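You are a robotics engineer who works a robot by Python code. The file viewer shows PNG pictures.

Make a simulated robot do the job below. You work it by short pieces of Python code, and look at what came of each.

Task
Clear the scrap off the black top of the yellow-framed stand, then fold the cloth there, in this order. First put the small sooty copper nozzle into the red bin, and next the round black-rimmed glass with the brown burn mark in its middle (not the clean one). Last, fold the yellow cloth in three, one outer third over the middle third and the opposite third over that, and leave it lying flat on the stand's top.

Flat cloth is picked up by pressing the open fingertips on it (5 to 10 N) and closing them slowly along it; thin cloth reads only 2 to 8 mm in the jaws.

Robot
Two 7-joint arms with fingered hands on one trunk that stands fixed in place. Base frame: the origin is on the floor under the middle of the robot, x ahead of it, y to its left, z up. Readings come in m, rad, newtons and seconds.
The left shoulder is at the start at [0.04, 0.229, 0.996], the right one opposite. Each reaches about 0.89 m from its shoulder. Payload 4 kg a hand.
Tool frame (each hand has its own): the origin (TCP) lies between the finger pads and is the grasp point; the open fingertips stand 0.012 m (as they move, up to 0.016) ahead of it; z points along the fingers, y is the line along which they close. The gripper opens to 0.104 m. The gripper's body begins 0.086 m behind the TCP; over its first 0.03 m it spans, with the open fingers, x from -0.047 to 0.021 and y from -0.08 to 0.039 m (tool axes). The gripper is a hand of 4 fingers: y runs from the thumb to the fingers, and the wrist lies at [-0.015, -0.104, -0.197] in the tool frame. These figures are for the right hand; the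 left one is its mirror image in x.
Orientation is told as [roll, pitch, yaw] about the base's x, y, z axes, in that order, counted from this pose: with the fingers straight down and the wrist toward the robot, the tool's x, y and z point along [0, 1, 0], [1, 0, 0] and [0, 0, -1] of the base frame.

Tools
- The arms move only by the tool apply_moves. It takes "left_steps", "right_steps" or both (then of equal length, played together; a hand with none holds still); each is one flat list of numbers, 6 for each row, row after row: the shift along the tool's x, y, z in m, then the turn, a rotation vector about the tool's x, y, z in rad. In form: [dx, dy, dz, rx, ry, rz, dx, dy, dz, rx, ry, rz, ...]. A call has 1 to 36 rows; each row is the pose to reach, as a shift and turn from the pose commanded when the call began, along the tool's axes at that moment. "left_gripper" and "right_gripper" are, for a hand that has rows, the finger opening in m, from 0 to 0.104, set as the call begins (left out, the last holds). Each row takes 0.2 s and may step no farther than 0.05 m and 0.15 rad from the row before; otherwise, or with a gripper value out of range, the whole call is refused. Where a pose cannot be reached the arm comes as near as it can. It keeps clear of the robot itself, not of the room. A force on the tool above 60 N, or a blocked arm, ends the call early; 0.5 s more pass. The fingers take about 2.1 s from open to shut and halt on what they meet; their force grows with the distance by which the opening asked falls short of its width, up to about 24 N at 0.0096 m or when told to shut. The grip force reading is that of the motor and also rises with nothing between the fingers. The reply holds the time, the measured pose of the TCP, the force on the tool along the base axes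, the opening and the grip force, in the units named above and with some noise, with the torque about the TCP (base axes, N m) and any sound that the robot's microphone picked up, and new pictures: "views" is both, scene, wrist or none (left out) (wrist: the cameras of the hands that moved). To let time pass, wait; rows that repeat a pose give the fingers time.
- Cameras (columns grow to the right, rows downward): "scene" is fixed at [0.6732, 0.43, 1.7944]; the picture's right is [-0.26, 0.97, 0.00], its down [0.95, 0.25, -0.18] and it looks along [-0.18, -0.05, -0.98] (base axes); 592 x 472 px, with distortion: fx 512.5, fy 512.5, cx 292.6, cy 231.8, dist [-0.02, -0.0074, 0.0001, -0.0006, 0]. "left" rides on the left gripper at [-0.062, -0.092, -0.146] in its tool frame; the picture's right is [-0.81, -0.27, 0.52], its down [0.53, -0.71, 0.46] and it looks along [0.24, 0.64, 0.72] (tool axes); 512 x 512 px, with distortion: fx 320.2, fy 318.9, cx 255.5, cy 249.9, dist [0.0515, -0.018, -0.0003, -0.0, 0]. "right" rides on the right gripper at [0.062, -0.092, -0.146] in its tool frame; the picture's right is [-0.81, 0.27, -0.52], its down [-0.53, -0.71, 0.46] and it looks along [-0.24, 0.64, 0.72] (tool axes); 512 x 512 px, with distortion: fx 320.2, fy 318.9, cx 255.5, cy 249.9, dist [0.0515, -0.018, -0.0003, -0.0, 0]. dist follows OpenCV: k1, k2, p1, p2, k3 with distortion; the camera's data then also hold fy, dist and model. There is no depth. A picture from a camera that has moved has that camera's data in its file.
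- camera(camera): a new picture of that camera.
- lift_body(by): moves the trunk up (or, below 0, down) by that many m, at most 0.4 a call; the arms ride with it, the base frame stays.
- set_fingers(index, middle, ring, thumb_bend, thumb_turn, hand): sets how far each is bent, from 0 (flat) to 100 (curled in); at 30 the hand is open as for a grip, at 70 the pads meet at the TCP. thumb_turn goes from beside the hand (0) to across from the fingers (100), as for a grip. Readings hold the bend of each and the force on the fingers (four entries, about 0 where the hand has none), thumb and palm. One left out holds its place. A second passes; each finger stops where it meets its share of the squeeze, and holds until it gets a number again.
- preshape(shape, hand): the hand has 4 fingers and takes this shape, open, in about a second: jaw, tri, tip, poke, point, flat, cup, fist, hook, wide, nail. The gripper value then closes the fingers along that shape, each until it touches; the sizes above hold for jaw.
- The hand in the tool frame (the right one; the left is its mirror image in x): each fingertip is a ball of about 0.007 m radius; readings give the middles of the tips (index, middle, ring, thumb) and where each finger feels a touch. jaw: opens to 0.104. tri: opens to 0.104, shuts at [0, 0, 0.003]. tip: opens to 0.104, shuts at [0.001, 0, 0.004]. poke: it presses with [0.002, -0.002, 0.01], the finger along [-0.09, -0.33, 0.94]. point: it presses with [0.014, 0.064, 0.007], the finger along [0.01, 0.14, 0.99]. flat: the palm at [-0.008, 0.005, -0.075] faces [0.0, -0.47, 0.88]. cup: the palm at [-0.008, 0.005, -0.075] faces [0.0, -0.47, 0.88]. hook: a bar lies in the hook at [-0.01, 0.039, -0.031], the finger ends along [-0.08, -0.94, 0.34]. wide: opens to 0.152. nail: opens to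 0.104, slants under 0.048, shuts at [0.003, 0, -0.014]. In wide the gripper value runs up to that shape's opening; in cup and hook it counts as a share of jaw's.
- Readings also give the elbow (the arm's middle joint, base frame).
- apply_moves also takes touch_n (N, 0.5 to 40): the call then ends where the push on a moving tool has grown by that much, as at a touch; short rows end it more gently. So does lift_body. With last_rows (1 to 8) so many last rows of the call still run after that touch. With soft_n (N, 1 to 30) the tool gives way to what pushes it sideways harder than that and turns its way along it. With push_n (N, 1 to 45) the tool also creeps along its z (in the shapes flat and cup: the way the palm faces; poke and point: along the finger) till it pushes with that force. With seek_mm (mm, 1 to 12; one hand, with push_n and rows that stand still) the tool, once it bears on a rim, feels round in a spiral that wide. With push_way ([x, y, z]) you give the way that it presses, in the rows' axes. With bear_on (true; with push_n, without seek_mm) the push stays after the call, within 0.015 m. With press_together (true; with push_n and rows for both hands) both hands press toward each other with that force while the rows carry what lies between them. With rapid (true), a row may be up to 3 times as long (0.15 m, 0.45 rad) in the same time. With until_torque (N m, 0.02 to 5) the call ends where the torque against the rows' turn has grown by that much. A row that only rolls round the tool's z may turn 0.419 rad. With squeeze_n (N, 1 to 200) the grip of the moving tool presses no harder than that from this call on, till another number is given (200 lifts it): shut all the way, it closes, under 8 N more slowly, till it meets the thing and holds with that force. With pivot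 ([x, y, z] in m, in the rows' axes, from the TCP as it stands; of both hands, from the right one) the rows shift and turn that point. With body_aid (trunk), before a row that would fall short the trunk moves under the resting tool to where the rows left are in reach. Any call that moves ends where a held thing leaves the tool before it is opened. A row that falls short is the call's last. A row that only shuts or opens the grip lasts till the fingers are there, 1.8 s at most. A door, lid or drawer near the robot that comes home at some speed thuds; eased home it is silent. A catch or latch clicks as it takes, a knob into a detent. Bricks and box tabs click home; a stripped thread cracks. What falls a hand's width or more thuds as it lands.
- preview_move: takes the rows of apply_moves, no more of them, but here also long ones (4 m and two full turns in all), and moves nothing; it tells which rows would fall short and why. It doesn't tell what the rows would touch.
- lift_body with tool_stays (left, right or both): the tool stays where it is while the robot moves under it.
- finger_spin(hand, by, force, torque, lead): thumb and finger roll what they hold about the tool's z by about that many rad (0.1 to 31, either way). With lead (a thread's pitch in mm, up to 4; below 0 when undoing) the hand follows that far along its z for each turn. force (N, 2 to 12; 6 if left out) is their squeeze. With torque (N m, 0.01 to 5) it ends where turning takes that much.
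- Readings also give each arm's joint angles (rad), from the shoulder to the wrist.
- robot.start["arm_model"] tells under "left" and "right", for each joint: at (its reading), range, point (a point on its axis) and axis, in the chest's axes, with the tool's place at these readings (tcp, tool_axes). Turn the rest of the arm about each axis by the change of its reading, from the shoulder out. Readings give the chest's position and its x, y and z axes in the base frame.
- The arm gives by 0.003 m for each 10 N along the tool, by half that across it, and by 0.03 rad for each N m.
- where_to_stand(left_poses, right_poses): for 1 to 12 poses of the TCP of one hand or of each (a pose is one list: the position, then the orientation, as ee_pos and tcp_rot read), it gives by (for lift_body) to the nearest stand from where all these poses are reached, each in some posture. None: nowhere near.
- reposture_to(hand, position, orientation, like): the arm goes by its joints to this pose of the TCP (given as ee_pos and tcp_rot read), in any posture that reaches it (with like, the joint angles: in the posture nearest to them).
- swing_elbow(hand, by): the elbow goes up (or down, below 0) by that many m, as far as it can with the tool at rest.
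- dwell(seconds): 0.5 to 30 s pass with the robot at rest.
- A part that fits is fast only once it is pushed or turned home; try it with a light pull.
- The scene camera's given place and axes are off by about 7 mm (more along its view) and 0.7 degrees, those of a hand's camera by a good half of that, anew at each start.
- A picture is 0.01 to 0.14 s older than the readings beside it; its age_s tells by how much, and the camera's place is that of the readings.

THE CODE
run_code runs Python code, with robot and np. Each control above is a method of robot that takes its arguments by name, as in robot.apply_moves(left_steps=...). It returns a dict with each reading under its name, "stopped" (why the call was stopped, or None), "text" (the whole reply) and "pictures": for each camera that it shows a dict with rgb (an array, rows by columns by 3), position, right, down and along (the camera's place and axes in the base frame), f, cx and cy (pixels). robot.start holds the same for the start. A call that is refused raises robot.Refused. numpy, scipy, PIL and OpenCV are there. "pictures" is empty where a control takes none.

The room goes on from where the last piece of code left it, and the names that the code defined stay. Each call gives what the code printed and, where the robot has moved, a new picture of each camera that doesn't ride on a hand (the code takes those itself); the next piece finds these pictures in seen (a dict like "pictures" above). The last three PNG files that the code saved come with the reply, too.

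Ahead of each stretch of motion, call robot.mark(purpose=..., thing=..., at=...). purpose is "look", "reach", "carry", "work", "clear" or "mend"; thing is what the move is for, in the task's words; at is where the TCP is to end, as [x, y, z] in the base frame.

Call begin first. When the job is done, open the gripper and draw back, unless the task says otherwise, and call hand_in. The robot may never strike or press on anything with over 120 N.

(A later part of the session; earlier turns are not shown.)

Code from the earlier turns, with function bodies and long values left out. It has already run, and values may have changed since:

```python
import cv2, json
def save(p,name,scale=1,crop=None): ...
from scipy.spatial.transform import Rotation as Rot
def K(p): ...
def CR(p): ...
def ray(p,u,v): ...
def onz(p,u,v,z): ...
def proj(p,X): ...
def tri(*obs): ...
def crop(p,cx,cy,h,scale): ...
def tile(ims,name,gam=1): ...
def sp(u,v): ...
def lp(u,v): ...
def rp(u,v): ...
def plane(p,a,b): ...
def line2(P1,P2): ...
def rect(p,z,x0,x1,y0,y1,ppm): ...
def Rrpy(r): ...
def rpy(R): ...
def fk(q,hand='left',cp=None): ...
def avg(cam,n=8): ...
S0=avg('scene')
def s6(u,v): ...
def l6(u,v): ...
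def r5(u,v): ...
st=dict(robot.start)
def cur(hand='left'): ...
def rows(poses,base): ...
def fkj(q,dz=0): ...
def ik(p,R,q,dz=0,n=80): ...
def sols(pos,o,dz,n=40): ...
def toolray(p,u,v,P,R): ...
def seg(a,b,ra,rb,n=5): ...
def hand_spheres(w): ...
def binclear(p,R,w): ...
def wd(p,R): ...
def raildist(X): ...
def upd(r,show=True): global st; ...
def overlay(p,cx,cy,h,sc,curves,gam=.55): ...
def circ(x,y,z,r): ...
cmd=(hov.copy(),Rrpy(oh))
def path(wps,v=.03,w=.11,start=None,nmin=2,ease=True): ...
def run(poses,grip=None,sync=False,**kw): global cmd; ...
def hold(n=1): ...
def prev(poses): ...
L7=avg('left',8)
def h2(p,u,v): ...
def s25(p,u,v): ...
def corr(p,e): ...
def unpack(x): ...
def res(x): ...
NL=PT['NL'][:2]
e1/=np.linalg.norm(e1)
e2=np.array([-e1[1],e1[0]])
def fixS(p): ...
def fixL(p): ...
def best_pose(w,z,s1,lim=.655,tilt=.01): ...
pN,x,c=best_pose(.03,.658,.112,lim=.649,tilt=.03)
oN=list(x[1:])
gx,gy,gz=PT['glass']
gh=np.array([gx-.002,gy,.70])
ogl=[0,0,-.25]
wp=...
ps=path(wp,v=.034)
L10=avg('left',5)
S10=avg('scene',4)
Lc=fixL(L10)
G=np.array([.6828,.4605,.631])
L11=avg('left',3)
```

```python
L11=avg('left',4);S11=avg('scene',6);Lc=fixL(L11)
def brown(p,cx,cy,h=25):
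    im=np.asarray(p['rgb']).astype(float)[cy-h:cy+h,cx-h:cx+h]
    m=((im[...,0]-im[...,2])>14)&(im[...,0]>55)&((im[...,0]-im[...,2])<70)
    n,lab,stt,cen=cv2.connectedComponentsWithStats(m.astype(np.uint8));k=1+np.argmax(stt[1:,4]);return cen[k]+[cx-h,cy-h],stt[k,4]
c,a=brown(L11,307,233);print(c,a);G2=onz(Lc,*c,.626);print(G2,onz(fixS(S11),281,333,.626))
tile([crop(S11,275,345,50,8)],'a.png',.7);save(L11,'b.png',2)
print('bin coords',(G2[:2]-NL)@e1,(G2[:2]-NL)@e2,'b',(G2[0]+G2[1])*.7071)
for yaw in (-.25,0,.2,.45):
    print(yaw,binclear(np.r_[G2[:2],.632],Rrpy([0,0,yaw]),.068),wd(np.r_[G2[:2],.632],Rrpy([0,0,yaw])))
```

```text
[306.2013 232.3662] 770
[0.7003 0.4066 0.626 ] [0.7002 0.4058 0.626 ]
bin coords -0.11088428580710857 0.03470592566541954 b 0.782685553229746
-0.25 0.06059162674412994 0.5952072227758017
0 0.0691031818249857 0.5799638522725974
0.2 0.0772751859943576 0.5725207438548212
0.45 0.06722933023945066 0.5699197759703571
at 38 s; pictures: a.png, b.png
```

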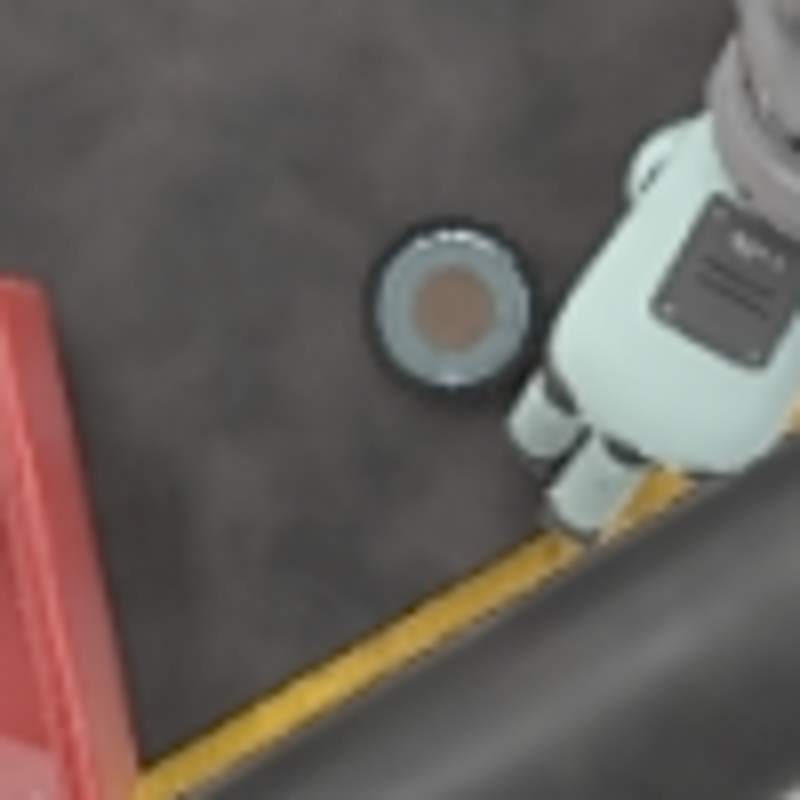

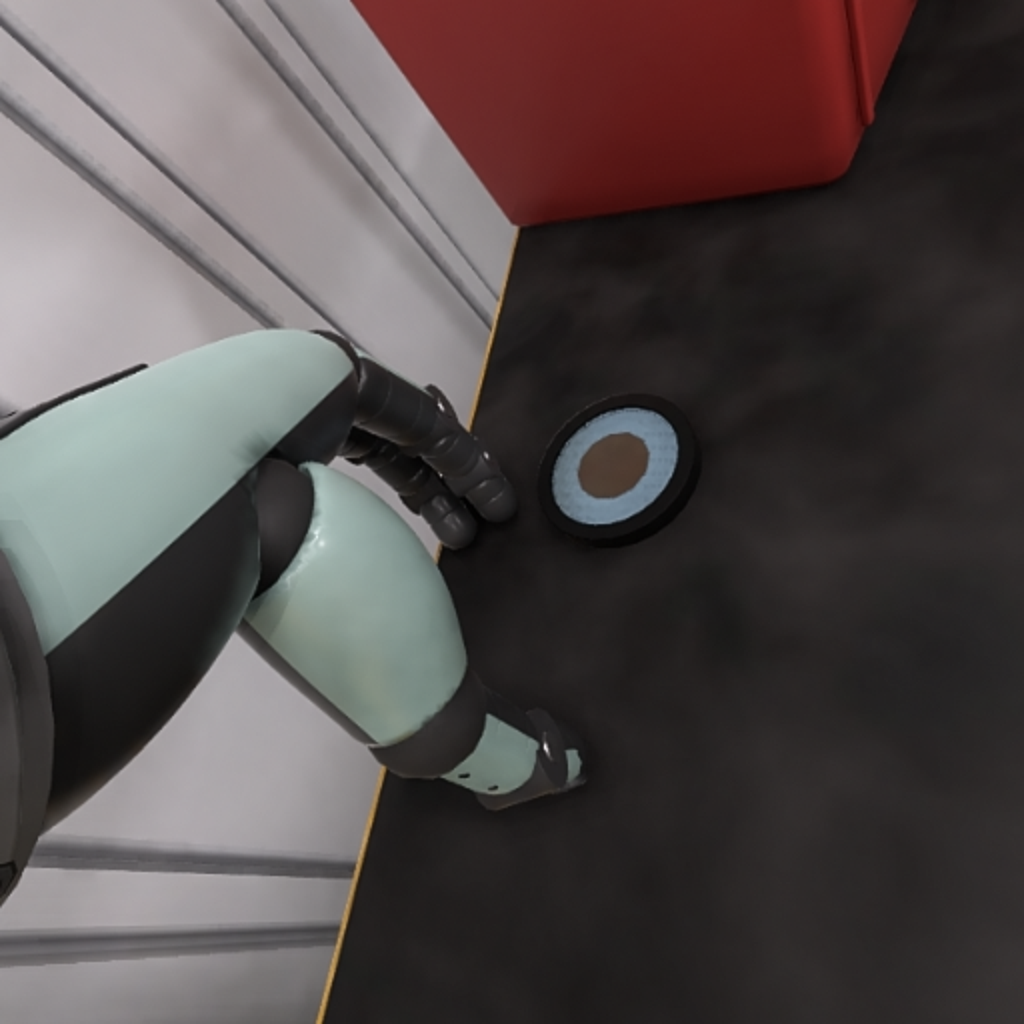

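```python
G=np.array([.7003,.4064,.6317])
robot.mark(purpose='mend',thing='round black-rimmed glass with the brown burn mark (it has shifted)',at=G.tolist())
c0=cmd[0].copy()
run(path([(c0+[.002,-.003,.016],ogl),(G+[-.002,.008,.02],ogl),(G+[0,0,.012],ogl)],v=.018),grip=.072)
L12=avg('left',3);Lc=fixL(L12)
uv=proj(Lc,[G[0],G[1],.626])[0].astype(int);c,a=brown(L12,uv[0],uv[1],30);G2=onz(Lc,*c,.626);print(uv,c,a,G2)
if np.linalg.norm(G2[:2]-G[:2])<.004:
    G[:2]=G2[:2]
    r=run([(G+[0,0,.012-.003*k],Rrpy(ogl)) for k in range(1,7)],touch_n=2)
    L12=avg('left',3)
tile([crop(L12,255,310,110,4)],'a.png',.5)
```

```text
t 39.1 stop None pos [0.6998, 0.4057, 0.6433] [0.0, 0.002, -0.252] F [-0.5, 0.0, 0.0] w 0.0701 gf 0.0 [0.0, 0.0, 0.1, 0.0, 0.0, 0.0] q [1.031, 0.733, -0.604, 1.101, 1.044, -1.211, -0.182]
   left joints allow a turn about the tool's z of [0.524, -1.92]
[267 316] [269.1238 313.6422] 816 [0.7013 0.4047 0.626 ]
t 40.9 stop stopped in row 6 (left hand): the force on the tool changed by as much as was asked; the commanded pose now lies on the row's line, as far along as the tool got pos [0.7016, 0.4046, 0.6328] [0.0, 0.001, -0.252] F [0.5, 0.1, 1.4] w 0.0701 gf 0.0 [0.1, 0.9, 0.0, 0.1, 0.0, 0.1] q [1.018, 0.721, -0.604, 1.087, 1.037, -1.187, -0.188]
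   left_touch [None, [0.0127, 0.0439, 0.0122], None, None]
   left joints allow a turn about the tool's z of [0.524, -1.92]
   stopped in row 6 (left hand) the force on the tool changed by as much as was asked; the commanded pose now lies on the row's line, as far along as the tool got
at 41 s; pictures: scene, a.png
```

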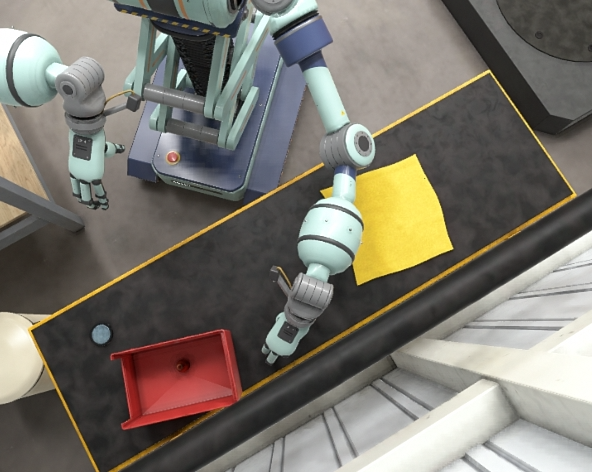

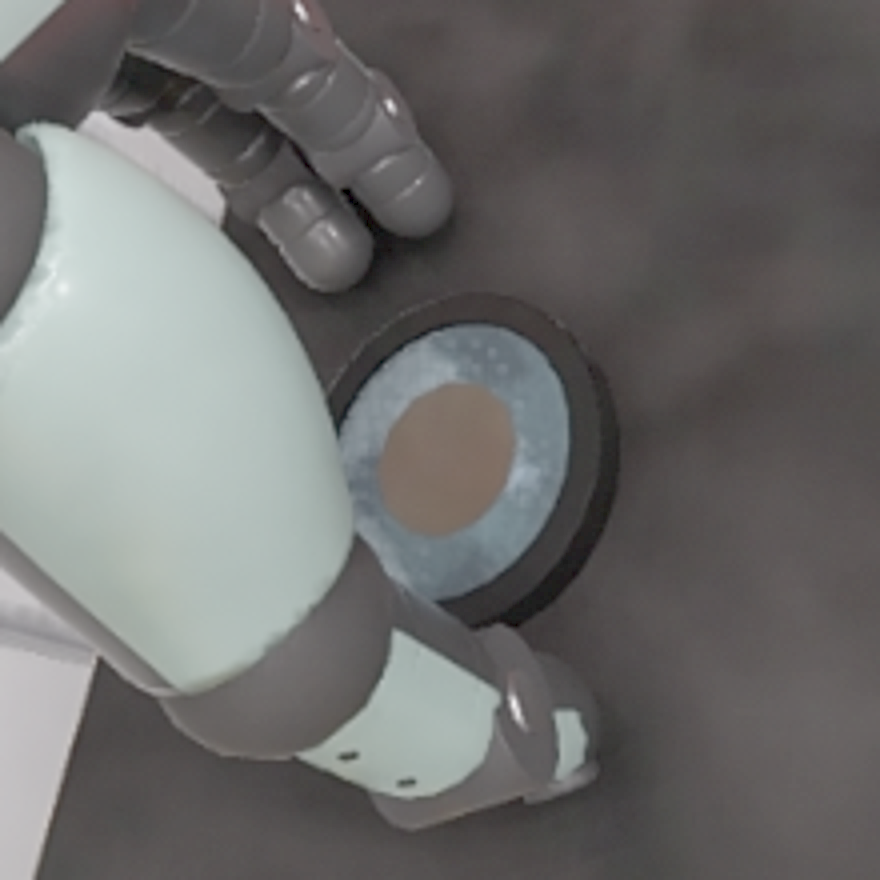

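```python
robot.mark(purpose='reach',thing='round black-rimmed glass with the brown burn mark',at=G.tolist())
Rg=cmd[1]@Rot.from_rotvec([-.028,0,0]).as_matrix()
r=run([(cmd[0],Rg)]*8,grip=0,squeeze_n=9,push_n=2.5,sync=True)
print(st['left_fingertips'])
L13=avg('left',3);tile([crop(L13,255,310,110,4)],'a.png',.5)
```

```text
t 43.0 stop None pos [0.7011, 0.4048, 0.6331] [0.006, -0.027, -0.252] F [0.8, 0.7, 3.7] w 0.0434 gf 5.3 [2.7, 2.8, 0.0, 0.1, 5.3, 0.0] q [0.995, 0.735, -0.593, 1.119, 1.037, -1.162, -0.182]
   left_mean force [-0.57, 0.23, 2.07]
   left_touch [[-0.0072, 0.0218, 0.0054], [0.0079, 0.0231, 0.0057], None, [-0.0008, -0.028, 0.0051]]
   right_mean force [0.16, 0.0, 0.12]
   left joints allow a turn about the tool's z of [0.524, -1.92]
[[-0.0085, 0.0268, 0.004], [0.0082, 0.0277, 0.0036], [0.0254, -0.0069, -0.0596], [0.0003, -0.0335, 0.0023]]
at 43 s; pictures: scene, a.png
```

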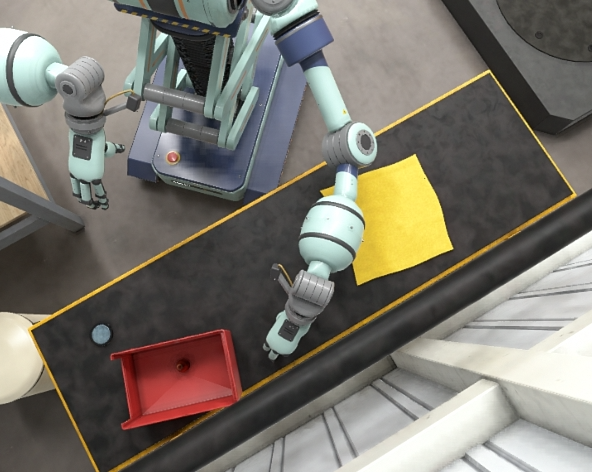

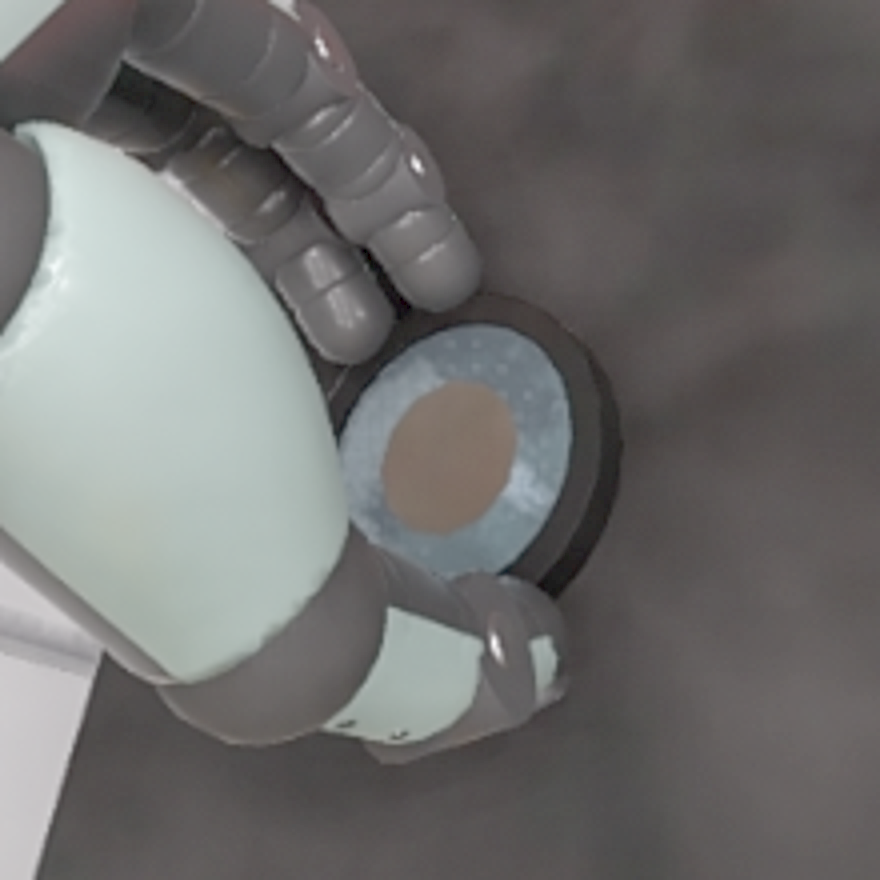

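```python
robot.mark(purpose='carry',thing='round black-rimmed glass with the brown burn mark',at=[.80,.268,.65])
c0,Rg=cmd
r=run([(c0+[0,0,z],Rg) for z in (.003,.008,.016,.026,.036)])
print(st['left_fingertips'])
L14=avg('left',3);tile([crop(L14,255,310,110,4)],'a.png',.5)
```

```text
t 44.8 stop stopped in row 5 (left hand): the held thing left the tool; the commanded pose is now the measured one pos [0.7006, 0.4048, 0.6681] [0.004, -0.024, -0.254] F [0.3, -0.7, 0.0] w 0.0213 gf 0.1 [0.0, 0.0, 0.0, 0.0, 0.0, 0.0] q [1.045, 0.744, -0.588, 1.141, 1.038, -1.23, -0.161]
   left joints allow a turn about the tool's z of [0.524, -1.92]
   stopped in row 5 (left hand) the held thing left the tool; the commanded pose is now the measured one
[[-0.0086, 0.016, 0.0045], [0.0087, 0.0155, 0.003], [0.0251, -0.0074, -0.0556], [0.0004, -0.0203, 0.0032]]
at 45 s; pictures: scene, a.png
```

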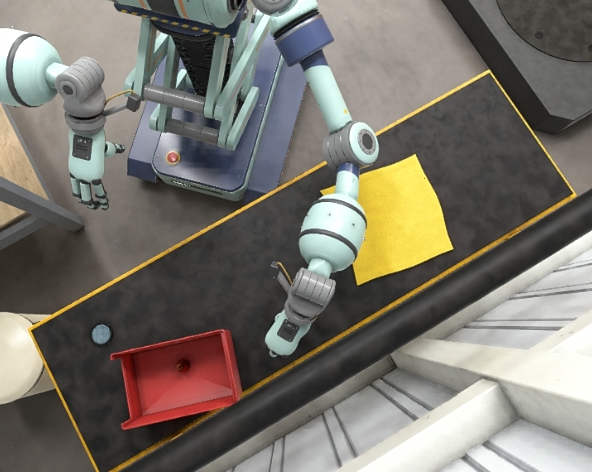

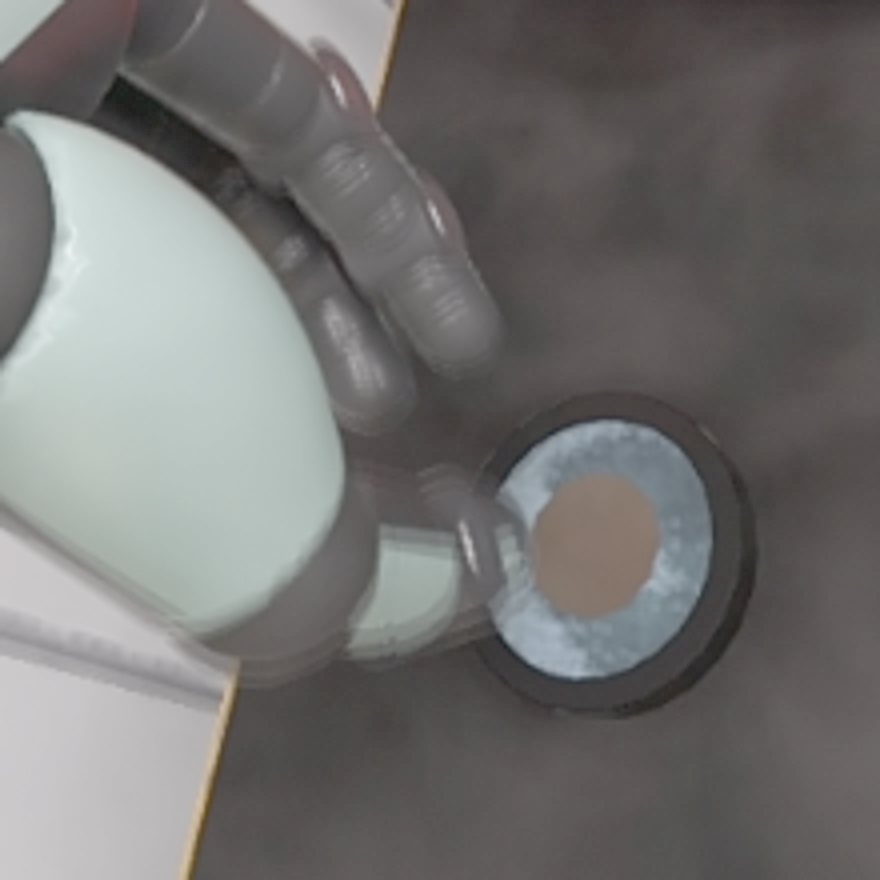

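```python
L14=avg('left',3);Lc=fixL(L14)
c,a=brown(L14,294,336,25);G2=onz(Lc,*c,.627);print(c,a,G2)
G=np.array([G2[0],G2[1],.631]);ogl2=[0,-.024,-.25]
robot.mark(purpose='mend',thing='round black-rimmed glass with the brown burn mark (slipped, new grip)',at=G.tolist())
run(path([(G+[0,0,.024],ogl2)],v=.004,ease=False),grip=.060,squeeze_n=200)
print(st['left_fingertips'])
if st['left_gripper_width']>.056:
    r=run([(G+[0,0,.024-.004*k],Rrpy(ogl2)) for k in range(1,9)],touch_n=6)
    print(st['left_fingertips'])
L15=avg('left',3);tile([crop(L15,255,310,110,4)],'a.png',.5)
```

```text
[293.2743 335.7601] 813 [0.6923 0.4027 0.627 ]
t 46.8 stop None pos [0.6929, 0.4018, 0.6553] [0.006, -0.026, -0.254] F [-0.3, 0.0, -0.6] w 0.0586 gf 0.1 [0.0, 0.1, 0.0, 0.0, 0.0, 0.0] q [0.998, 0.761, -0.583, 1.19, 1.037, -1.213, -0.138]
   left joints allow a turn about the tool's z of [0.698, -1.92]
[[-0.0089, 0.0368, 0.0038], [0.0097, 0.0369, 0.0044], [0.0251, -0.0074, -0.0556], [0.0009, -0.0384, 0.0034]]
t 48.9 stop stopped in row 8 (left hand): the force on the tool changed by as much as was asked; the commanded pose now lies on the row's line, as far along as the tool got pos [0.6913, 0.4015, 0.6331] [0.005, -0.024, -0.253] F [0.3, -1.0, 0.8] w 0.0592 gf 0.1 [0.0, 0.1, 0.1, 0.0, 0.6, 0.1] q [0.963, 0.754, -0.581, 1.18, 1.03, -1.176, -0.147]
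   left_touch [None, None, None, [-0.004, -0.0426, 0.0115]]
   left joints allow a turn about the tool's z of [0.698, -1.92]
   stopped in row 8 (left hand) the force on the tool changed by as much as was asked; the commanded pose now lies on the row's line, as far along as the tool got
[[-0.0089, 0.0368, 0.0038], [0.0097, 0.0369, 0.0044], [0.0251, -0.0074, -0.0556], [0.0009, -0.0384, 0.0034]]
at 49 s; pictures: scene, a.png
```

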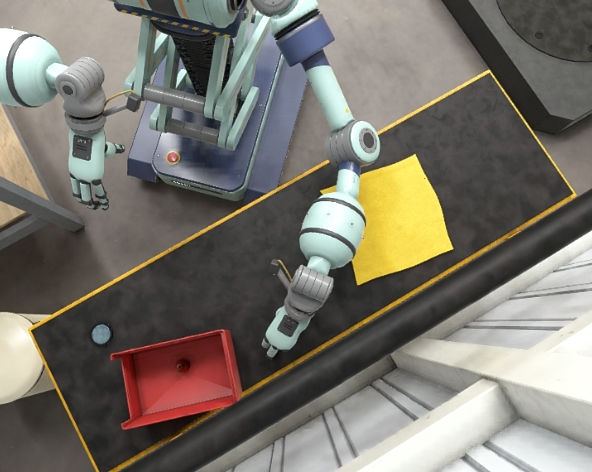

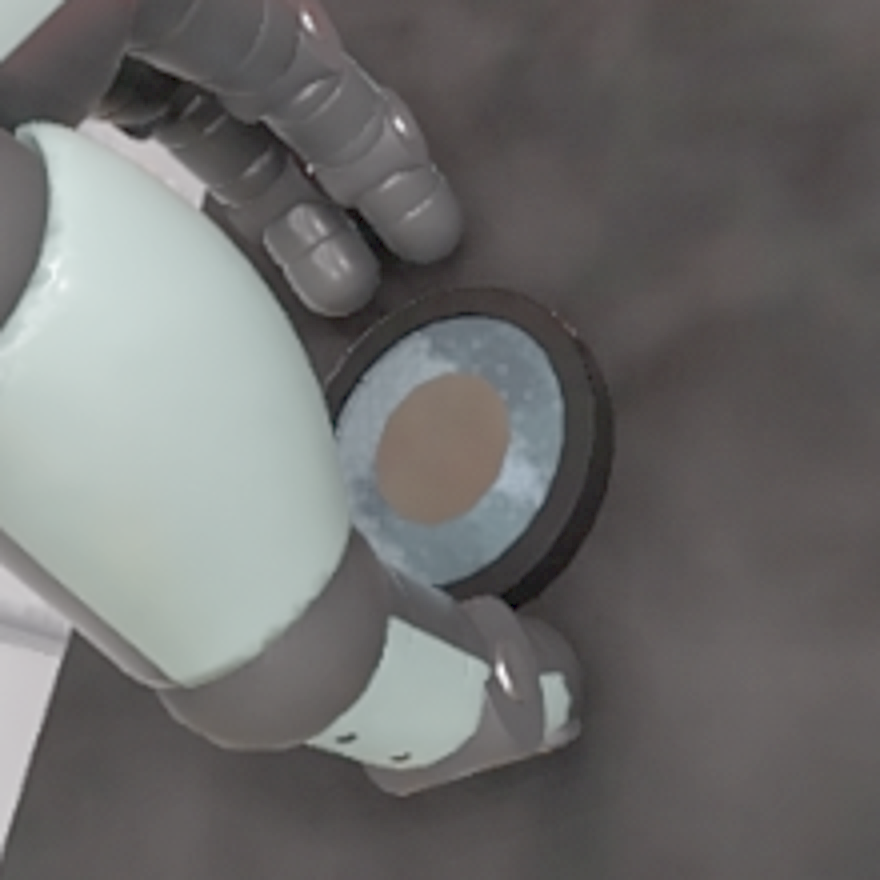

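```python
Rg=Rrpy([0,.008,-.25])
r=run([(cmd[0],Rg)]*5,push_n=8,sync=True)
print(st['left_fingertips'])
P,R=cur();print(P+np.array(st['left_fingertips'])@R.T)
```

```text
t 50.2 stop None pos [0.6936, 0.4008, 0.6306] [0.001, -0.003, -0.246] F [-0.1, 0.1, 8.3] w 0.0599 gf 0.2 [0.0, 5.0, 0.0, 0.1, 3.2, 0.0] q [0.981, 0.74, -0.588, 1.152, 1.025, -1.192, -0.148]
   left_mean force [-0.37, 0.56, 5.69]
   left_touch [None, [0.0112, 0.0365, 0.0118], None, [-0.0044, -0.0434, 0.0121]]
   right_mean force [0.13, -0.27, 0.05]
   left joints allow a turn about the tool's z of [0.698, -1.92]
[[-0.0089, 0.0368, 0.0038], [0.0089, 0.0368, 0.0042], [0.0251, -0.0074, -0.0556], [0.0009, -0.0384, 0.0034]]
[[0.7271 0.3832 0.6269]
 [0.7315 0.4005 0.6265]
 [0.6924 0.4269 0.6862]
 [0.6566 0.411  0.6271]]
at 50 s; pictures: scene
```

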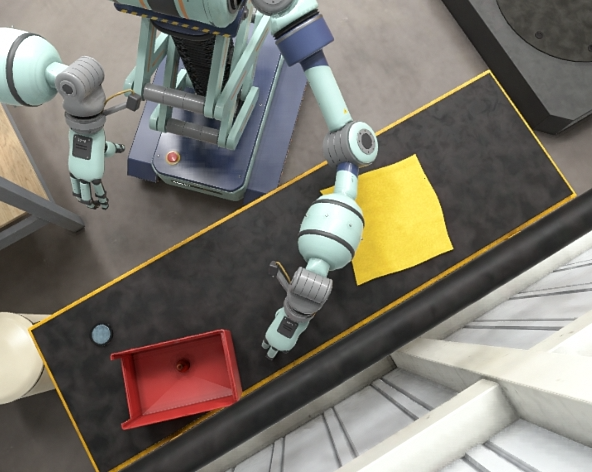

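```python
r=run(hold(6),grip=0,squeeze_n=8,push_n=7,sync=True)
P,R=cur();print(st['left_fingertips']);print(P+np.array(st['left_fingertips'])@R.T)
L16=avg('left',3);tile([crop(L16,255,310,110,4)],'a.png',.5)
```

```text
t 51.9 stop None pos [0.6944, 0.4015, 0.6326] [-0.004, -0.004, -0.245] F [2.2, 0.0, 7.0] w 0.0463 gf 7.8 [4.3, 2.8, 0.0, 0.0, 1.9, 0.0] q [0.983, 0.738, -0.586, 1.147, 1.028, -1.192, -0.15]
   left_mean force [1.72, -0.33, 7.26]
   left_touch [[-0.0114, 0.0291, 0.0117], [0.0112, 0.0261, 0.0095], None, [-0.0013, -0.0333, 0.0078]]
   right_mean force [0.0, -0.09, -0.04]
   left joints allow a turn about the tool's z of [0.698, -1.92]
[[-0.0086, 0.0284, 0.0043], [0.0095, 0.0288, 0.0046], [0.0251, -0.0074, -0.0556], [0.0006, -0.0343, 0.0032]]
[[0.7199 0.3862 0.6284]
 [0.7247 0.4037 0.6281]
 [0.6931 0.4279 0.6881]
 [0.6613 0.4104 0.6293]]
at 52 s; pictures: scene, a.png
```

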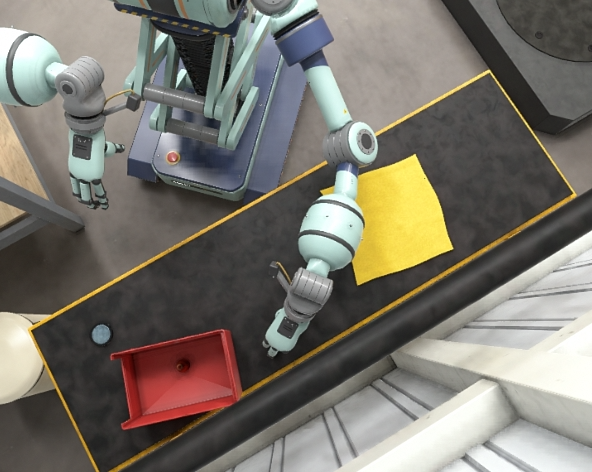

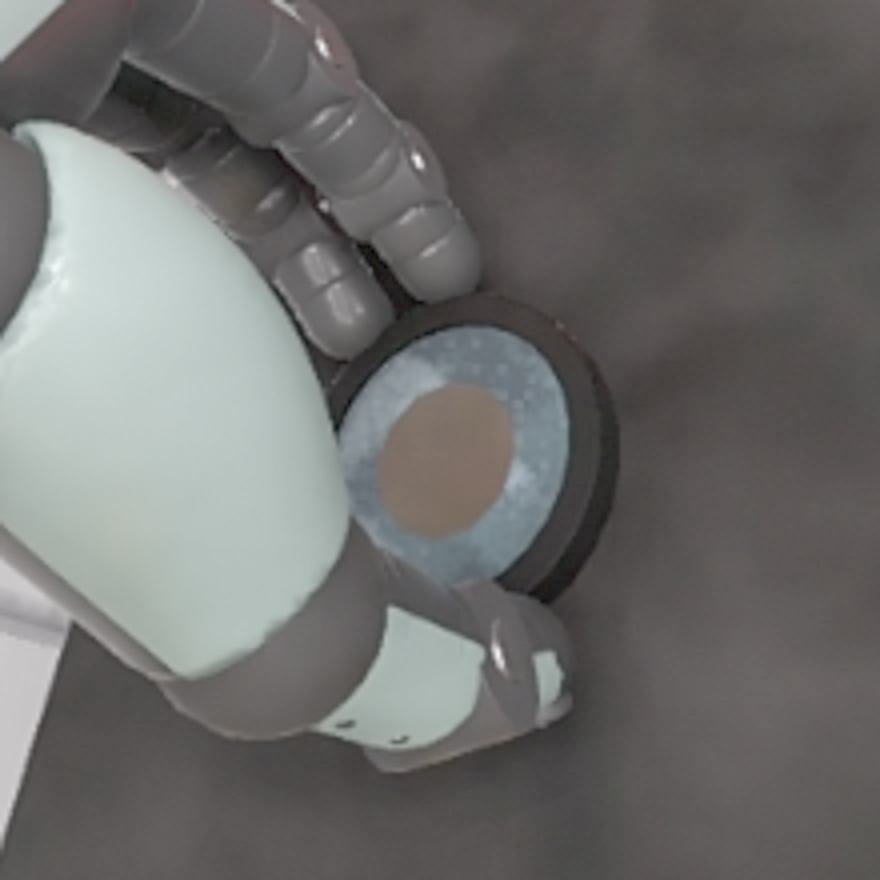

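```python
robot.mark(purpose='carry',thing='round black-rimmed glass with the brown burn mark',at=[.80,.268,.65])
c0,Rg=cmd
r=run([(c0+[0,0,z],Rg) for z in (.004,.010,.017,.024)],squeeze_n=6)
print(st['left_fingertips'])
L17=avg('left',2);tile([crop(L17,255,310,110,4)],'a.png',.5)
```

```text
t 53.4 stop stopped in row 4 (left hand): the held thing left the tool; the commanded pose is now the measured one pos [0.6915, 0.4016, 0.6449] [-0.004, 0.007, -0.246] F [-0.2, 0.1, -0.3] w 0.0239 gf 0.1 [0.0, 0.0, 0.0, 0.0, 0.0, 0.0] q [1.002, 0.745, -0.585, 1.164, 1.028, -1.232, -0.14]
   left joints allow a turn about the tool's z of [0.698, -1.92]
   stopped in row 4 (left hand) the held thing left the tool; the commanded pose is now the measured one
[[-0.0081, 0.0156, 0.0041], [0.0089, 0.0189, 0.0042], [0.0251, -0.0074, -0.0556], [0.0, -0.0216, 0.0035]]
at 54 s; pictures: scene, a.png
```

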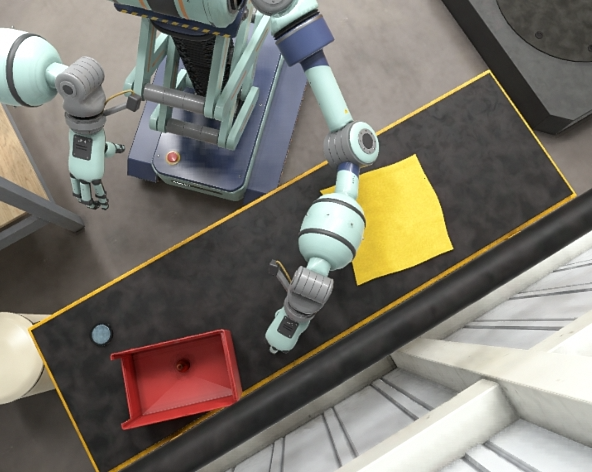

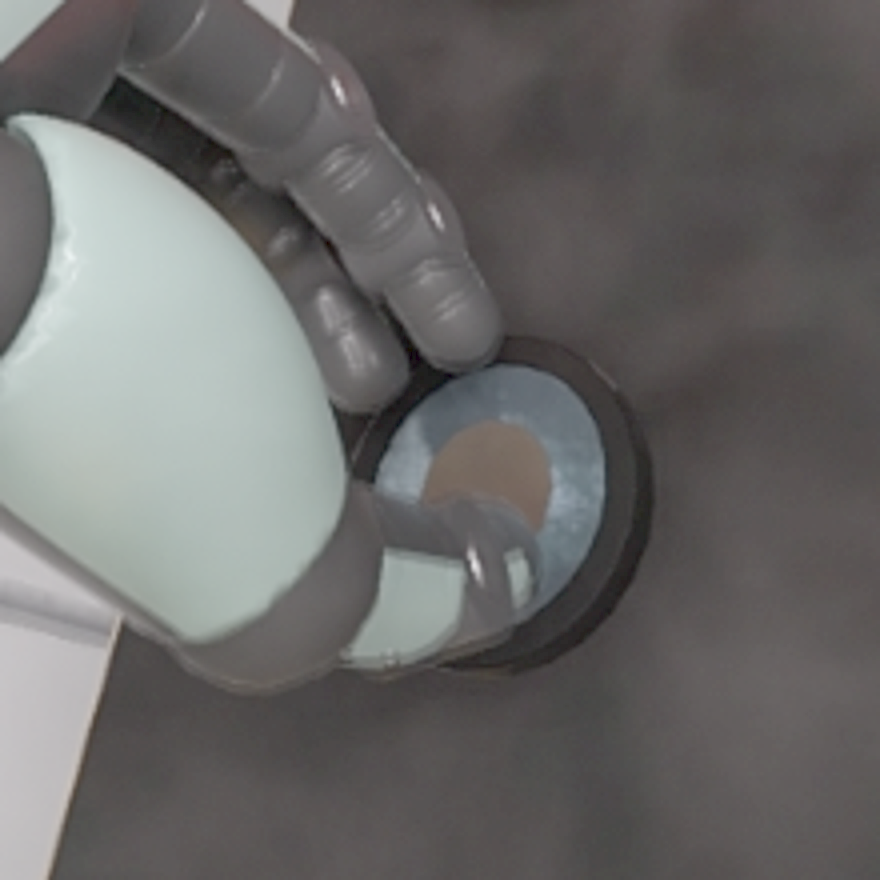

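```python
robot.mark(purpose='mend',thing='round black-rimmed glass with the brown burn mark (slipped, nail grip)',at=[.693,.402,.62])
r=upd(robot.preshape(shape='nail',hand='left'));print(st['left_fingertips'])
L18=avg('left',3);Lc=fixL(L18)
c,a=brown(L18,268,322,28);G2=onz(Lc,*c,.627);print(c,a,G2)
cmd=cur()
r=run(hold(1),grip=.059,squeeze_n=200);print(st['left_fingertips'],st['left_bend'])
L19=avg('left',3);tile([crop(L19,255,310,110,4)],'a.png',.5)
```

```text
t 54.7 stop None pos [0.6915, 0.4015, 0.6453] [-0.001, 0.005, -0.247] F [0.7, 0.2, -0.2] w 0.0964 gf 0.0 [0.0, 0.0, 0.0, 0.0, 0.0, 0.0] q [1.002, 0.745, -0.585, 1.164, 1.028, -1.23, -0.14]
[[-0.0011, 0.0564, 0.0026], [0.0097, -0.0056, -0.0449], [0.025, -0.006, -0.0553], [-0.0004, -0.0568, 0.0019]]
[266.541  323.7642] 865 [0.6873 0.4048 0.627 ]
t 56.7 stop None pos [0.6915, 0.4015, 0.6453] [-0.001, 0.005, -0.247] F [0.8, 0.9, 0.0] w 0.0592 gf 0.0 [0.0, 0.1, 0.0, 0.0, 0.0, 0.0] q [1.002, 0.745, -0.585, 1.164, 1.028, -1.23, -0.14]
   left_mean force [0.0, 0.02, -0.17]
   right_mean force [0.09, -0.07, 0.25]
   left joints allow a turn about the tool's z of [0.698, -1.92]
[[0.0008, 0.0356, -0.0062], [0.0094, -0.0036, -0.0471], [0.025, -0.006, -0.0553], [-0.0002, -0.037, -0.0063]] [51.0, 93.0, 95.0, 38.0, 100.0]
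at 57 s; pictures: scene, a.png
```

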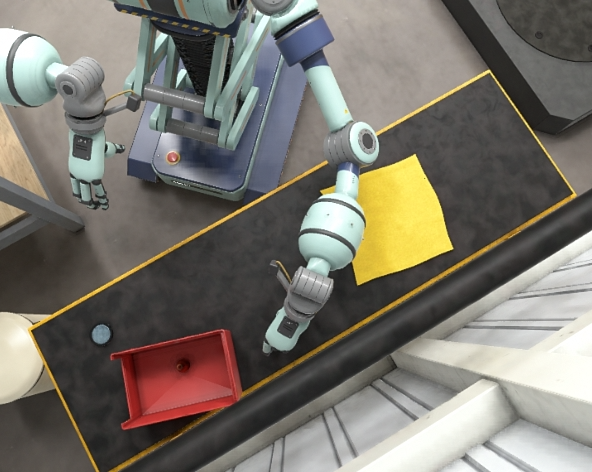

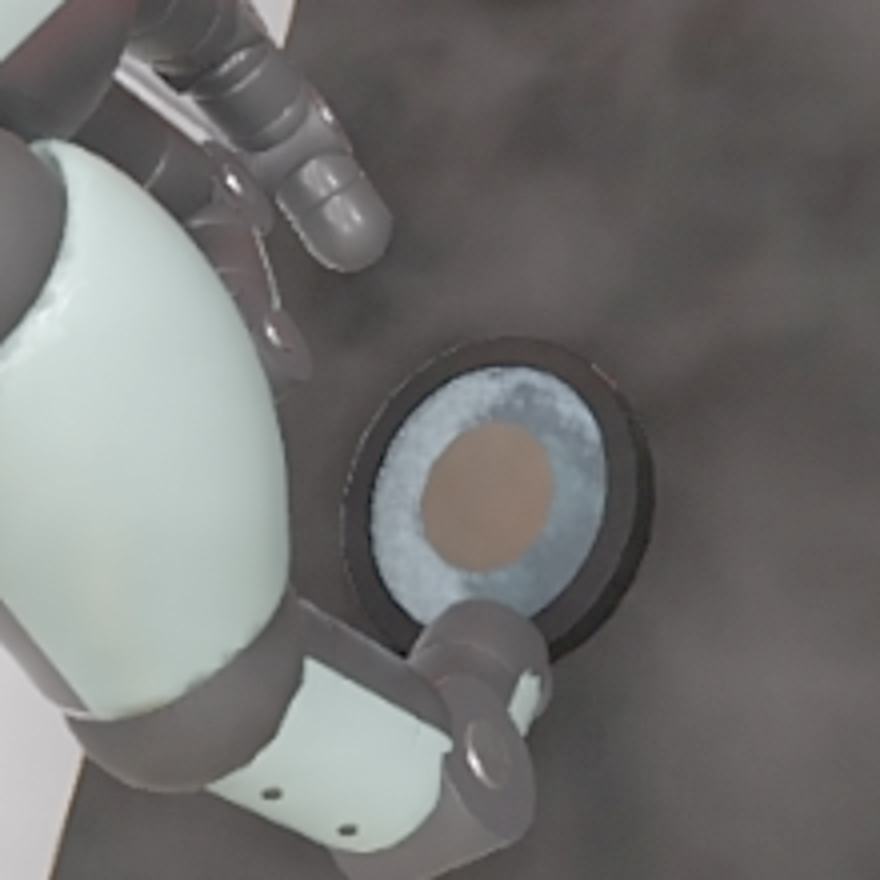

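```python
def tool_of(p):
    C=CR(p);Ct=np.array([[-0.81,-0.27,0.52],[0.53,-0.71,0.46],[0.24,0.64,0.72]]).T
    return None
c,a=brown(L16,256,315,28);Gc=onz(fixL(L16),*c,.627);P16=np.array([0.6944,0.4015,0.6326]);R16=Rrpy([-0.004,-0.004,-0.245]);t16=R16.T@(Gc-P16);print('glass in tool at last grip',t16,'from tips (0.0011,-0.0022)')
c,a=brown(L19,267,324,28);G2=onz(fixL(L19),*c,.627);P,R=cur();t=R.T@(G2-P);print(G2,t)
off=np.array([.0011,-.0022])-t16[:2]
tt=t[:2]+.7*off-[.0003,-.0007];G=P+R@np.r_[tt,0];print(G)
ogl=[0,0,-.247]
robot.mark(purpose='mend',thing='round black-rimmed glass with the brown burn mark (slipped, nail grip)',at=[float(G[0]),float(G[1]),.621])
r=run([(np.r_[G[:2],z],Rrpy(ogl)) for z in (.641,.637,.633,.629,.626,.623,.620,.617,.614,.611)],grip=.055,touch_n=3)
print(st['left_fingertips'])
L20=avg('left',3);tile([crop(L20,255,310,110,4)],'a.png',.5)
```

```text
glass in tool at last grip [ 0.0004 -0.0033  0.0056] from tips (0.0011,-0.0022)
[0.6874 0.4048 0.627 ] [ 0.0022 -0.0047  0.0183]
[0.689  0.4047 0.6453]
t 59.1 stop stopped in row 10 (left hand): the force on the tool changed by as much as was asked; the commanded pose now lies on the row's line, as far along as the tool got pos [0.6878, 0.4039, 0.6202] [-0.001, 0.005, -0.247] F [0.1, -0.2, 0.8] w 0.0547 gf 0.0 [0.4, 0.1, 0.0, 0.0, 0.0, 0.1] q [0.953, 0.747, -0.578, 1.159, 1.026, -1.185, -0.152]
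   left_touch [[-0.0032, 0.0333, -0.0001], None, None, None]
   left joints allow a turn about the tool's z of [0.698, -1.92]
   stopped in row 10 (left hand) the force on the tool changed by as much as was asked; the commanded pose now lies on the row's line, as far along as the tool got
[[0.0002, 0.035, -0.0088], [0.0094, -0.0036, -0.0471], [0.025, -0.006, -0.0553], [0.0005, -0.0371, -0.0094]]
at 59 s; pictures: scene, a.png
```

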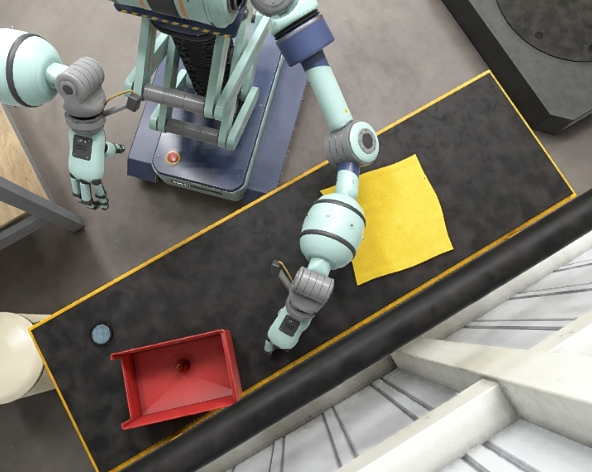

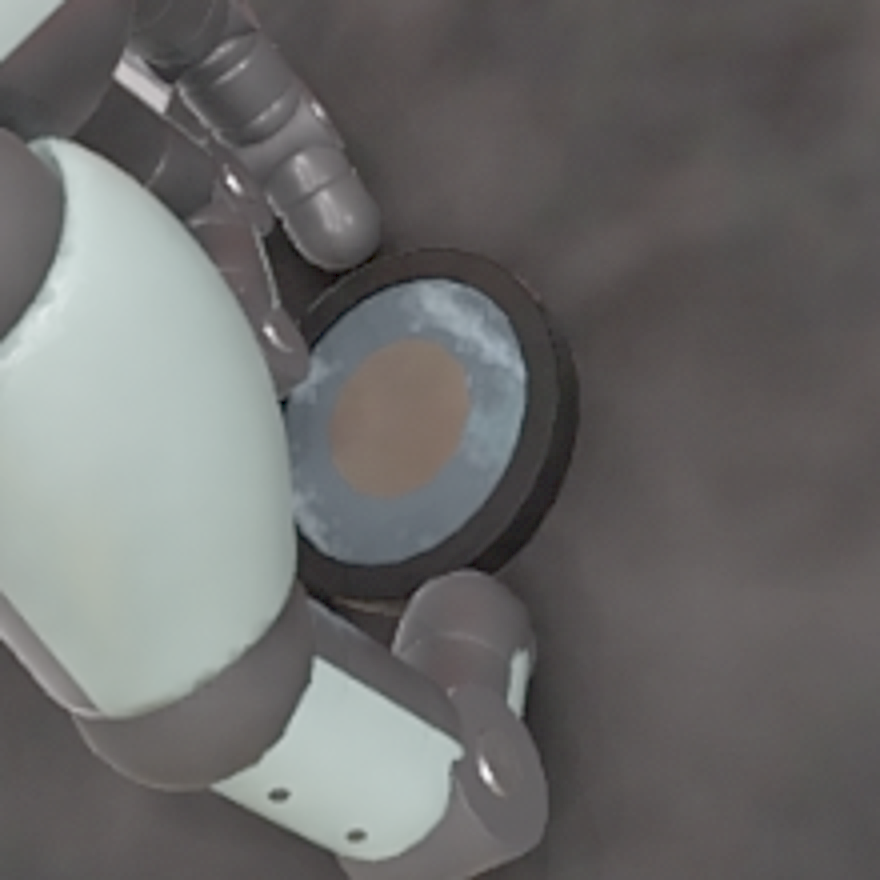

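```python
c0,Rg=cmd
r=run([(c0-[0,0,z],Rg) for z in (.002,.0035,.004,.004,.004,.004)],grip=.049,squeeze_n=5,push_n=4,sync=True)
P,R=cur();print(st['left_fingertips']);print(P+np.array(st['left_fingertips'])@R.T)
L21=avg('left',3);tile([crop(L21,255,310,110,4)],'a.png',.5)
```

```text
t 60.8 stop None pos [0.6898, 0.4044, 0.6178] [-0.004, -0.001, -0.247] F [-1.3, -0.7, 5.3] w 0.0527 gf 4.9 [3.5, 0.0, 0.0, 0.0, 4.2, 0.0] q [0.946, 0.747, -0.576, 1.159, 1.026, -1.175, -0.157]
   left_mean force [-0.14, -0.2, 4.44]
   left_touch [[-0.0023, 0.0278, -0.0063], None, None, [0.0021, -0.0267, -0.0056]]
   right_mean force [0.13, -0.09, -0.14]
   left joints allow a turn about the tool's z of [0.698, -1.92]
[[0.0001, 0.0311, -0.0108], [0.0081, -0.0031, -0.0573], [0.0251, -0.0059, -0.0642], [0.0005, -0.0321, -0.0114]]
[[0.72   0.3969 0.6286]
 [0.6888 0.4132 0.6751]
 [0.6902 0.4304 0.6819]
 [0.6588 0.4128 0.6292]]
at 61 s; pictures: scene, a.png
```

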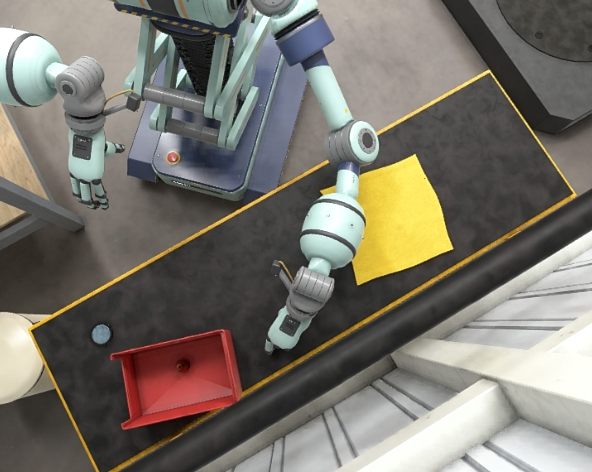

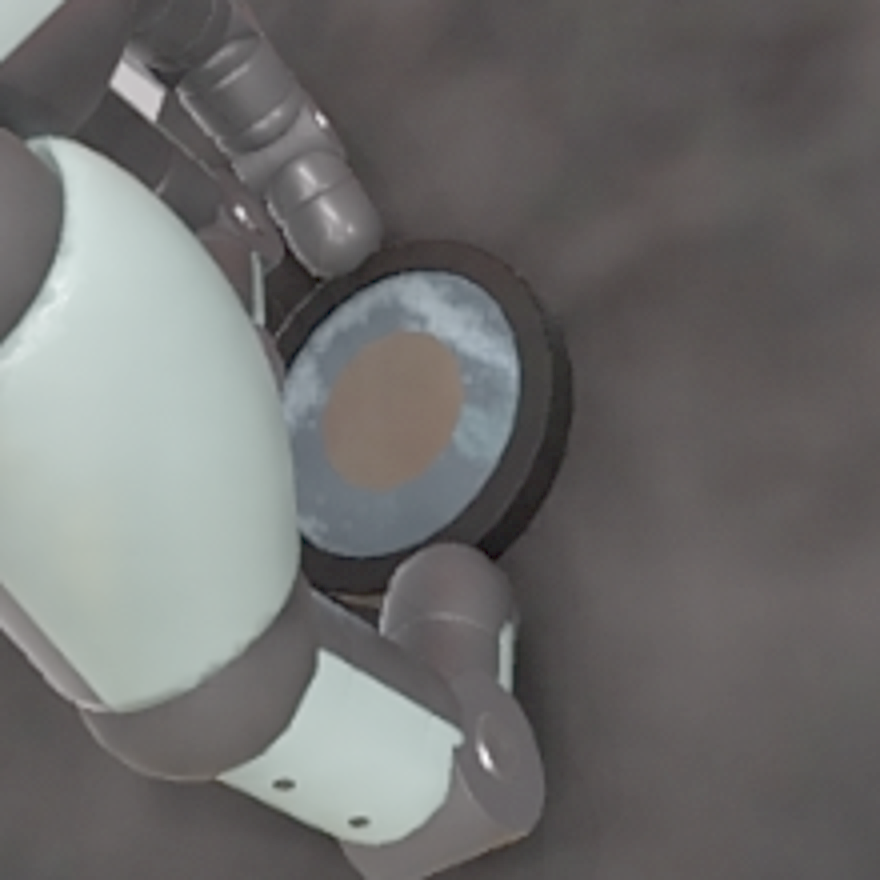

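```python
r=run(hold(3),grip=0,push_n=4,sync=True)
P,R=cur();print(st['left_fingertips']);print(P+np.array(st['left_fingertips'])@R.T)
if st['left_finger_force']>3:
    robot.mark(purpose='carry',thing='round black-rimmed glass with the brown burn mark',at=[.80,.268,.64])
    c0,Rg=cmd
    r=run([(c0+[0,0,z],Rg) for z in (.005,.012,.020,.028)])
    print(st['left_fingertips'])
L22=avg('left',2);tile([crop(L22,255,310,110,4)],'a.png',.5)
```

```text
t 61.6 stop None pos [0.69, 0.4046, 0.6178] [-0.004, 0.001, -0.247] F [0.1, 1.0, 3.9] w 0.0527 gf 4.7 [3.6, 0.1, 0.1, 0.0, 4.6, 0.0] q [0.948, 0.745, -0.576, 1.157, 1.025, -1.176, -0.157]
   left_mean force [-0.67, -0.83, 4.19]
   left_touch [[-0.001, 0.0275, -0.0073], None, None, [0.0024, -0.0274, -0.0061]]
   right_mean force [-0.13, 0.13, -0.16]
   left joints allow a turn about the tool's z of [0.698, -1.92]
[[0.0001, 0.0311, -0.0108], [0.0081, -0.0031, -0.0573], [0.0238, -0.0054, -0.0644], [0.0005, -0.0321, -0.0114]]
[[0.7202 0.3971 0.6286]
 [0.6891 0.4134 0.6751]
 [0.6907 0.4292 0.6821]
 [0.659  0.413  0.6292]]
t 62.9 stop None pos [0.6866, 0.4053, 0.6442] [0.0, 0.002, -0.246] F [-0.1, -0.1, -0.1] w 0.0528 gf 5.3 [2.8, 0.0, 0.0, 0.0, 2.6, 0.0] q [0.983, 0.756, -0.571, 1.18, 1.028, -1.23, -0.141]
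   left_touch [[0.0007, 0.0257, -0.009], None, None, [0.0008, -0.0261, -0.0089]]
   left joints allow a turn about the tool's z of [0.698, -1.92]
[[-0.0015, 0.031, -0.0107], [0.0081, -0.0031, -0.0573], [0.0238, -0.0054, -0.0644], [0.0005, -0.0322, -0.0119]]
at 63 s; pictures: scene, a.png
```

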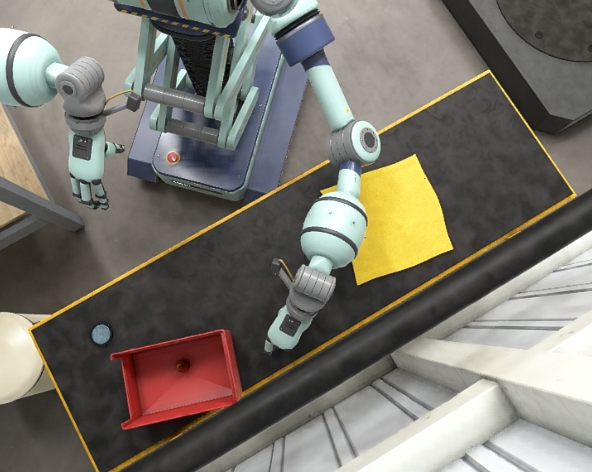

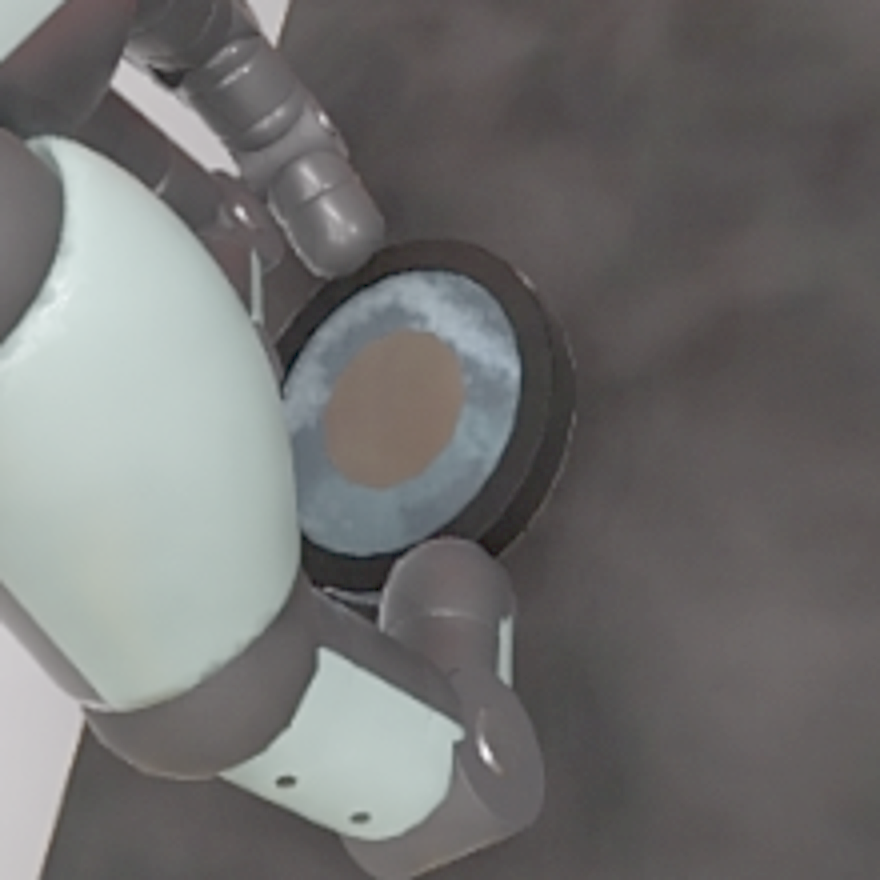

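```python
P,R=cur()
for n,(u,v) in dict(ip=(267.5,387.5),mcp=(145+230/4,200+690/4)).items():
    o,d=toolray(fixL(L22),u,v,P,R);print(n,o+d*(-.004-o[0])/d[0],o+d*(0-o[0])/d[0])
_hs=hand_spheres
def hand_spheres(w):
    C,r=_hs(w)
    if st['left_shape']=='nail':
        ex=seg((0,-.036,-.01),(0,-.054,-.022),.008,.012,3)+seg((0,-.054,-.022),(0,-.036,-.048),.012,.014,3)+seg((0,.036,-.01),(0,.052,-.04),.008,.011,3)+[(np.array([.026*np.cos(t),.026*np.sin(t),-.005]),.004) for t in np.arange(0,6.28,.6)]
        keep=~((C[:,0]>.008)&(C[:,2]>-.03))
        C=np.vstack([C[keep],[e[0] for e in ex]]);r=np.r_[r[keep],[e[1] for e in ex]]
    return C,r
for z in (.64,.648,.656):
    for s1 in (.055,.065):
        print(z,s1,*best_pose(.062,z,s1,lim=.649,tilt=.05))
```

```text
ip [-0.004  -0.0507 -0.0173] [ 0.     -0.0477 -0.0088]
mcp [-0.004  -0.052  -0.0615] [ 0.     -0.0492 -0.0559]
0.64 0.055 [0.8118 0.2775 0.64  ] [ 0.0747  0.0474 -0.1324  0.4712] 0.0022031725712316937
0.64 0.065 [0.8154 0.2681 0.64  ] [ 0.0736  0.0338 -0.1035  0.4019] 0.0016879539115411575
0.648 0.055 [0.8079 0.2755 0.648 ] [ 0.0703  0.1698 -0.0209 -0.0684] 0.005832978580406548
0.648 0.065 [0.8109 0.2658 0.648 ] [ 0.0685  0.1092 -0.0447 -0.1216] 0.005717348186533232
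0.656 0.055 [0.8067 0.2748 0.656 ] [ 0.0689  0.1208 -0.0276 -0.1237] 0.006389115087487442
0.656 0.065 [0.8099 0.2653 0.656 ] [ 0.0674  0.1159 -0.0537 -0.271 ] 0.009267814831780904
at 63 s; pictures: none, as the robot has not moved
```

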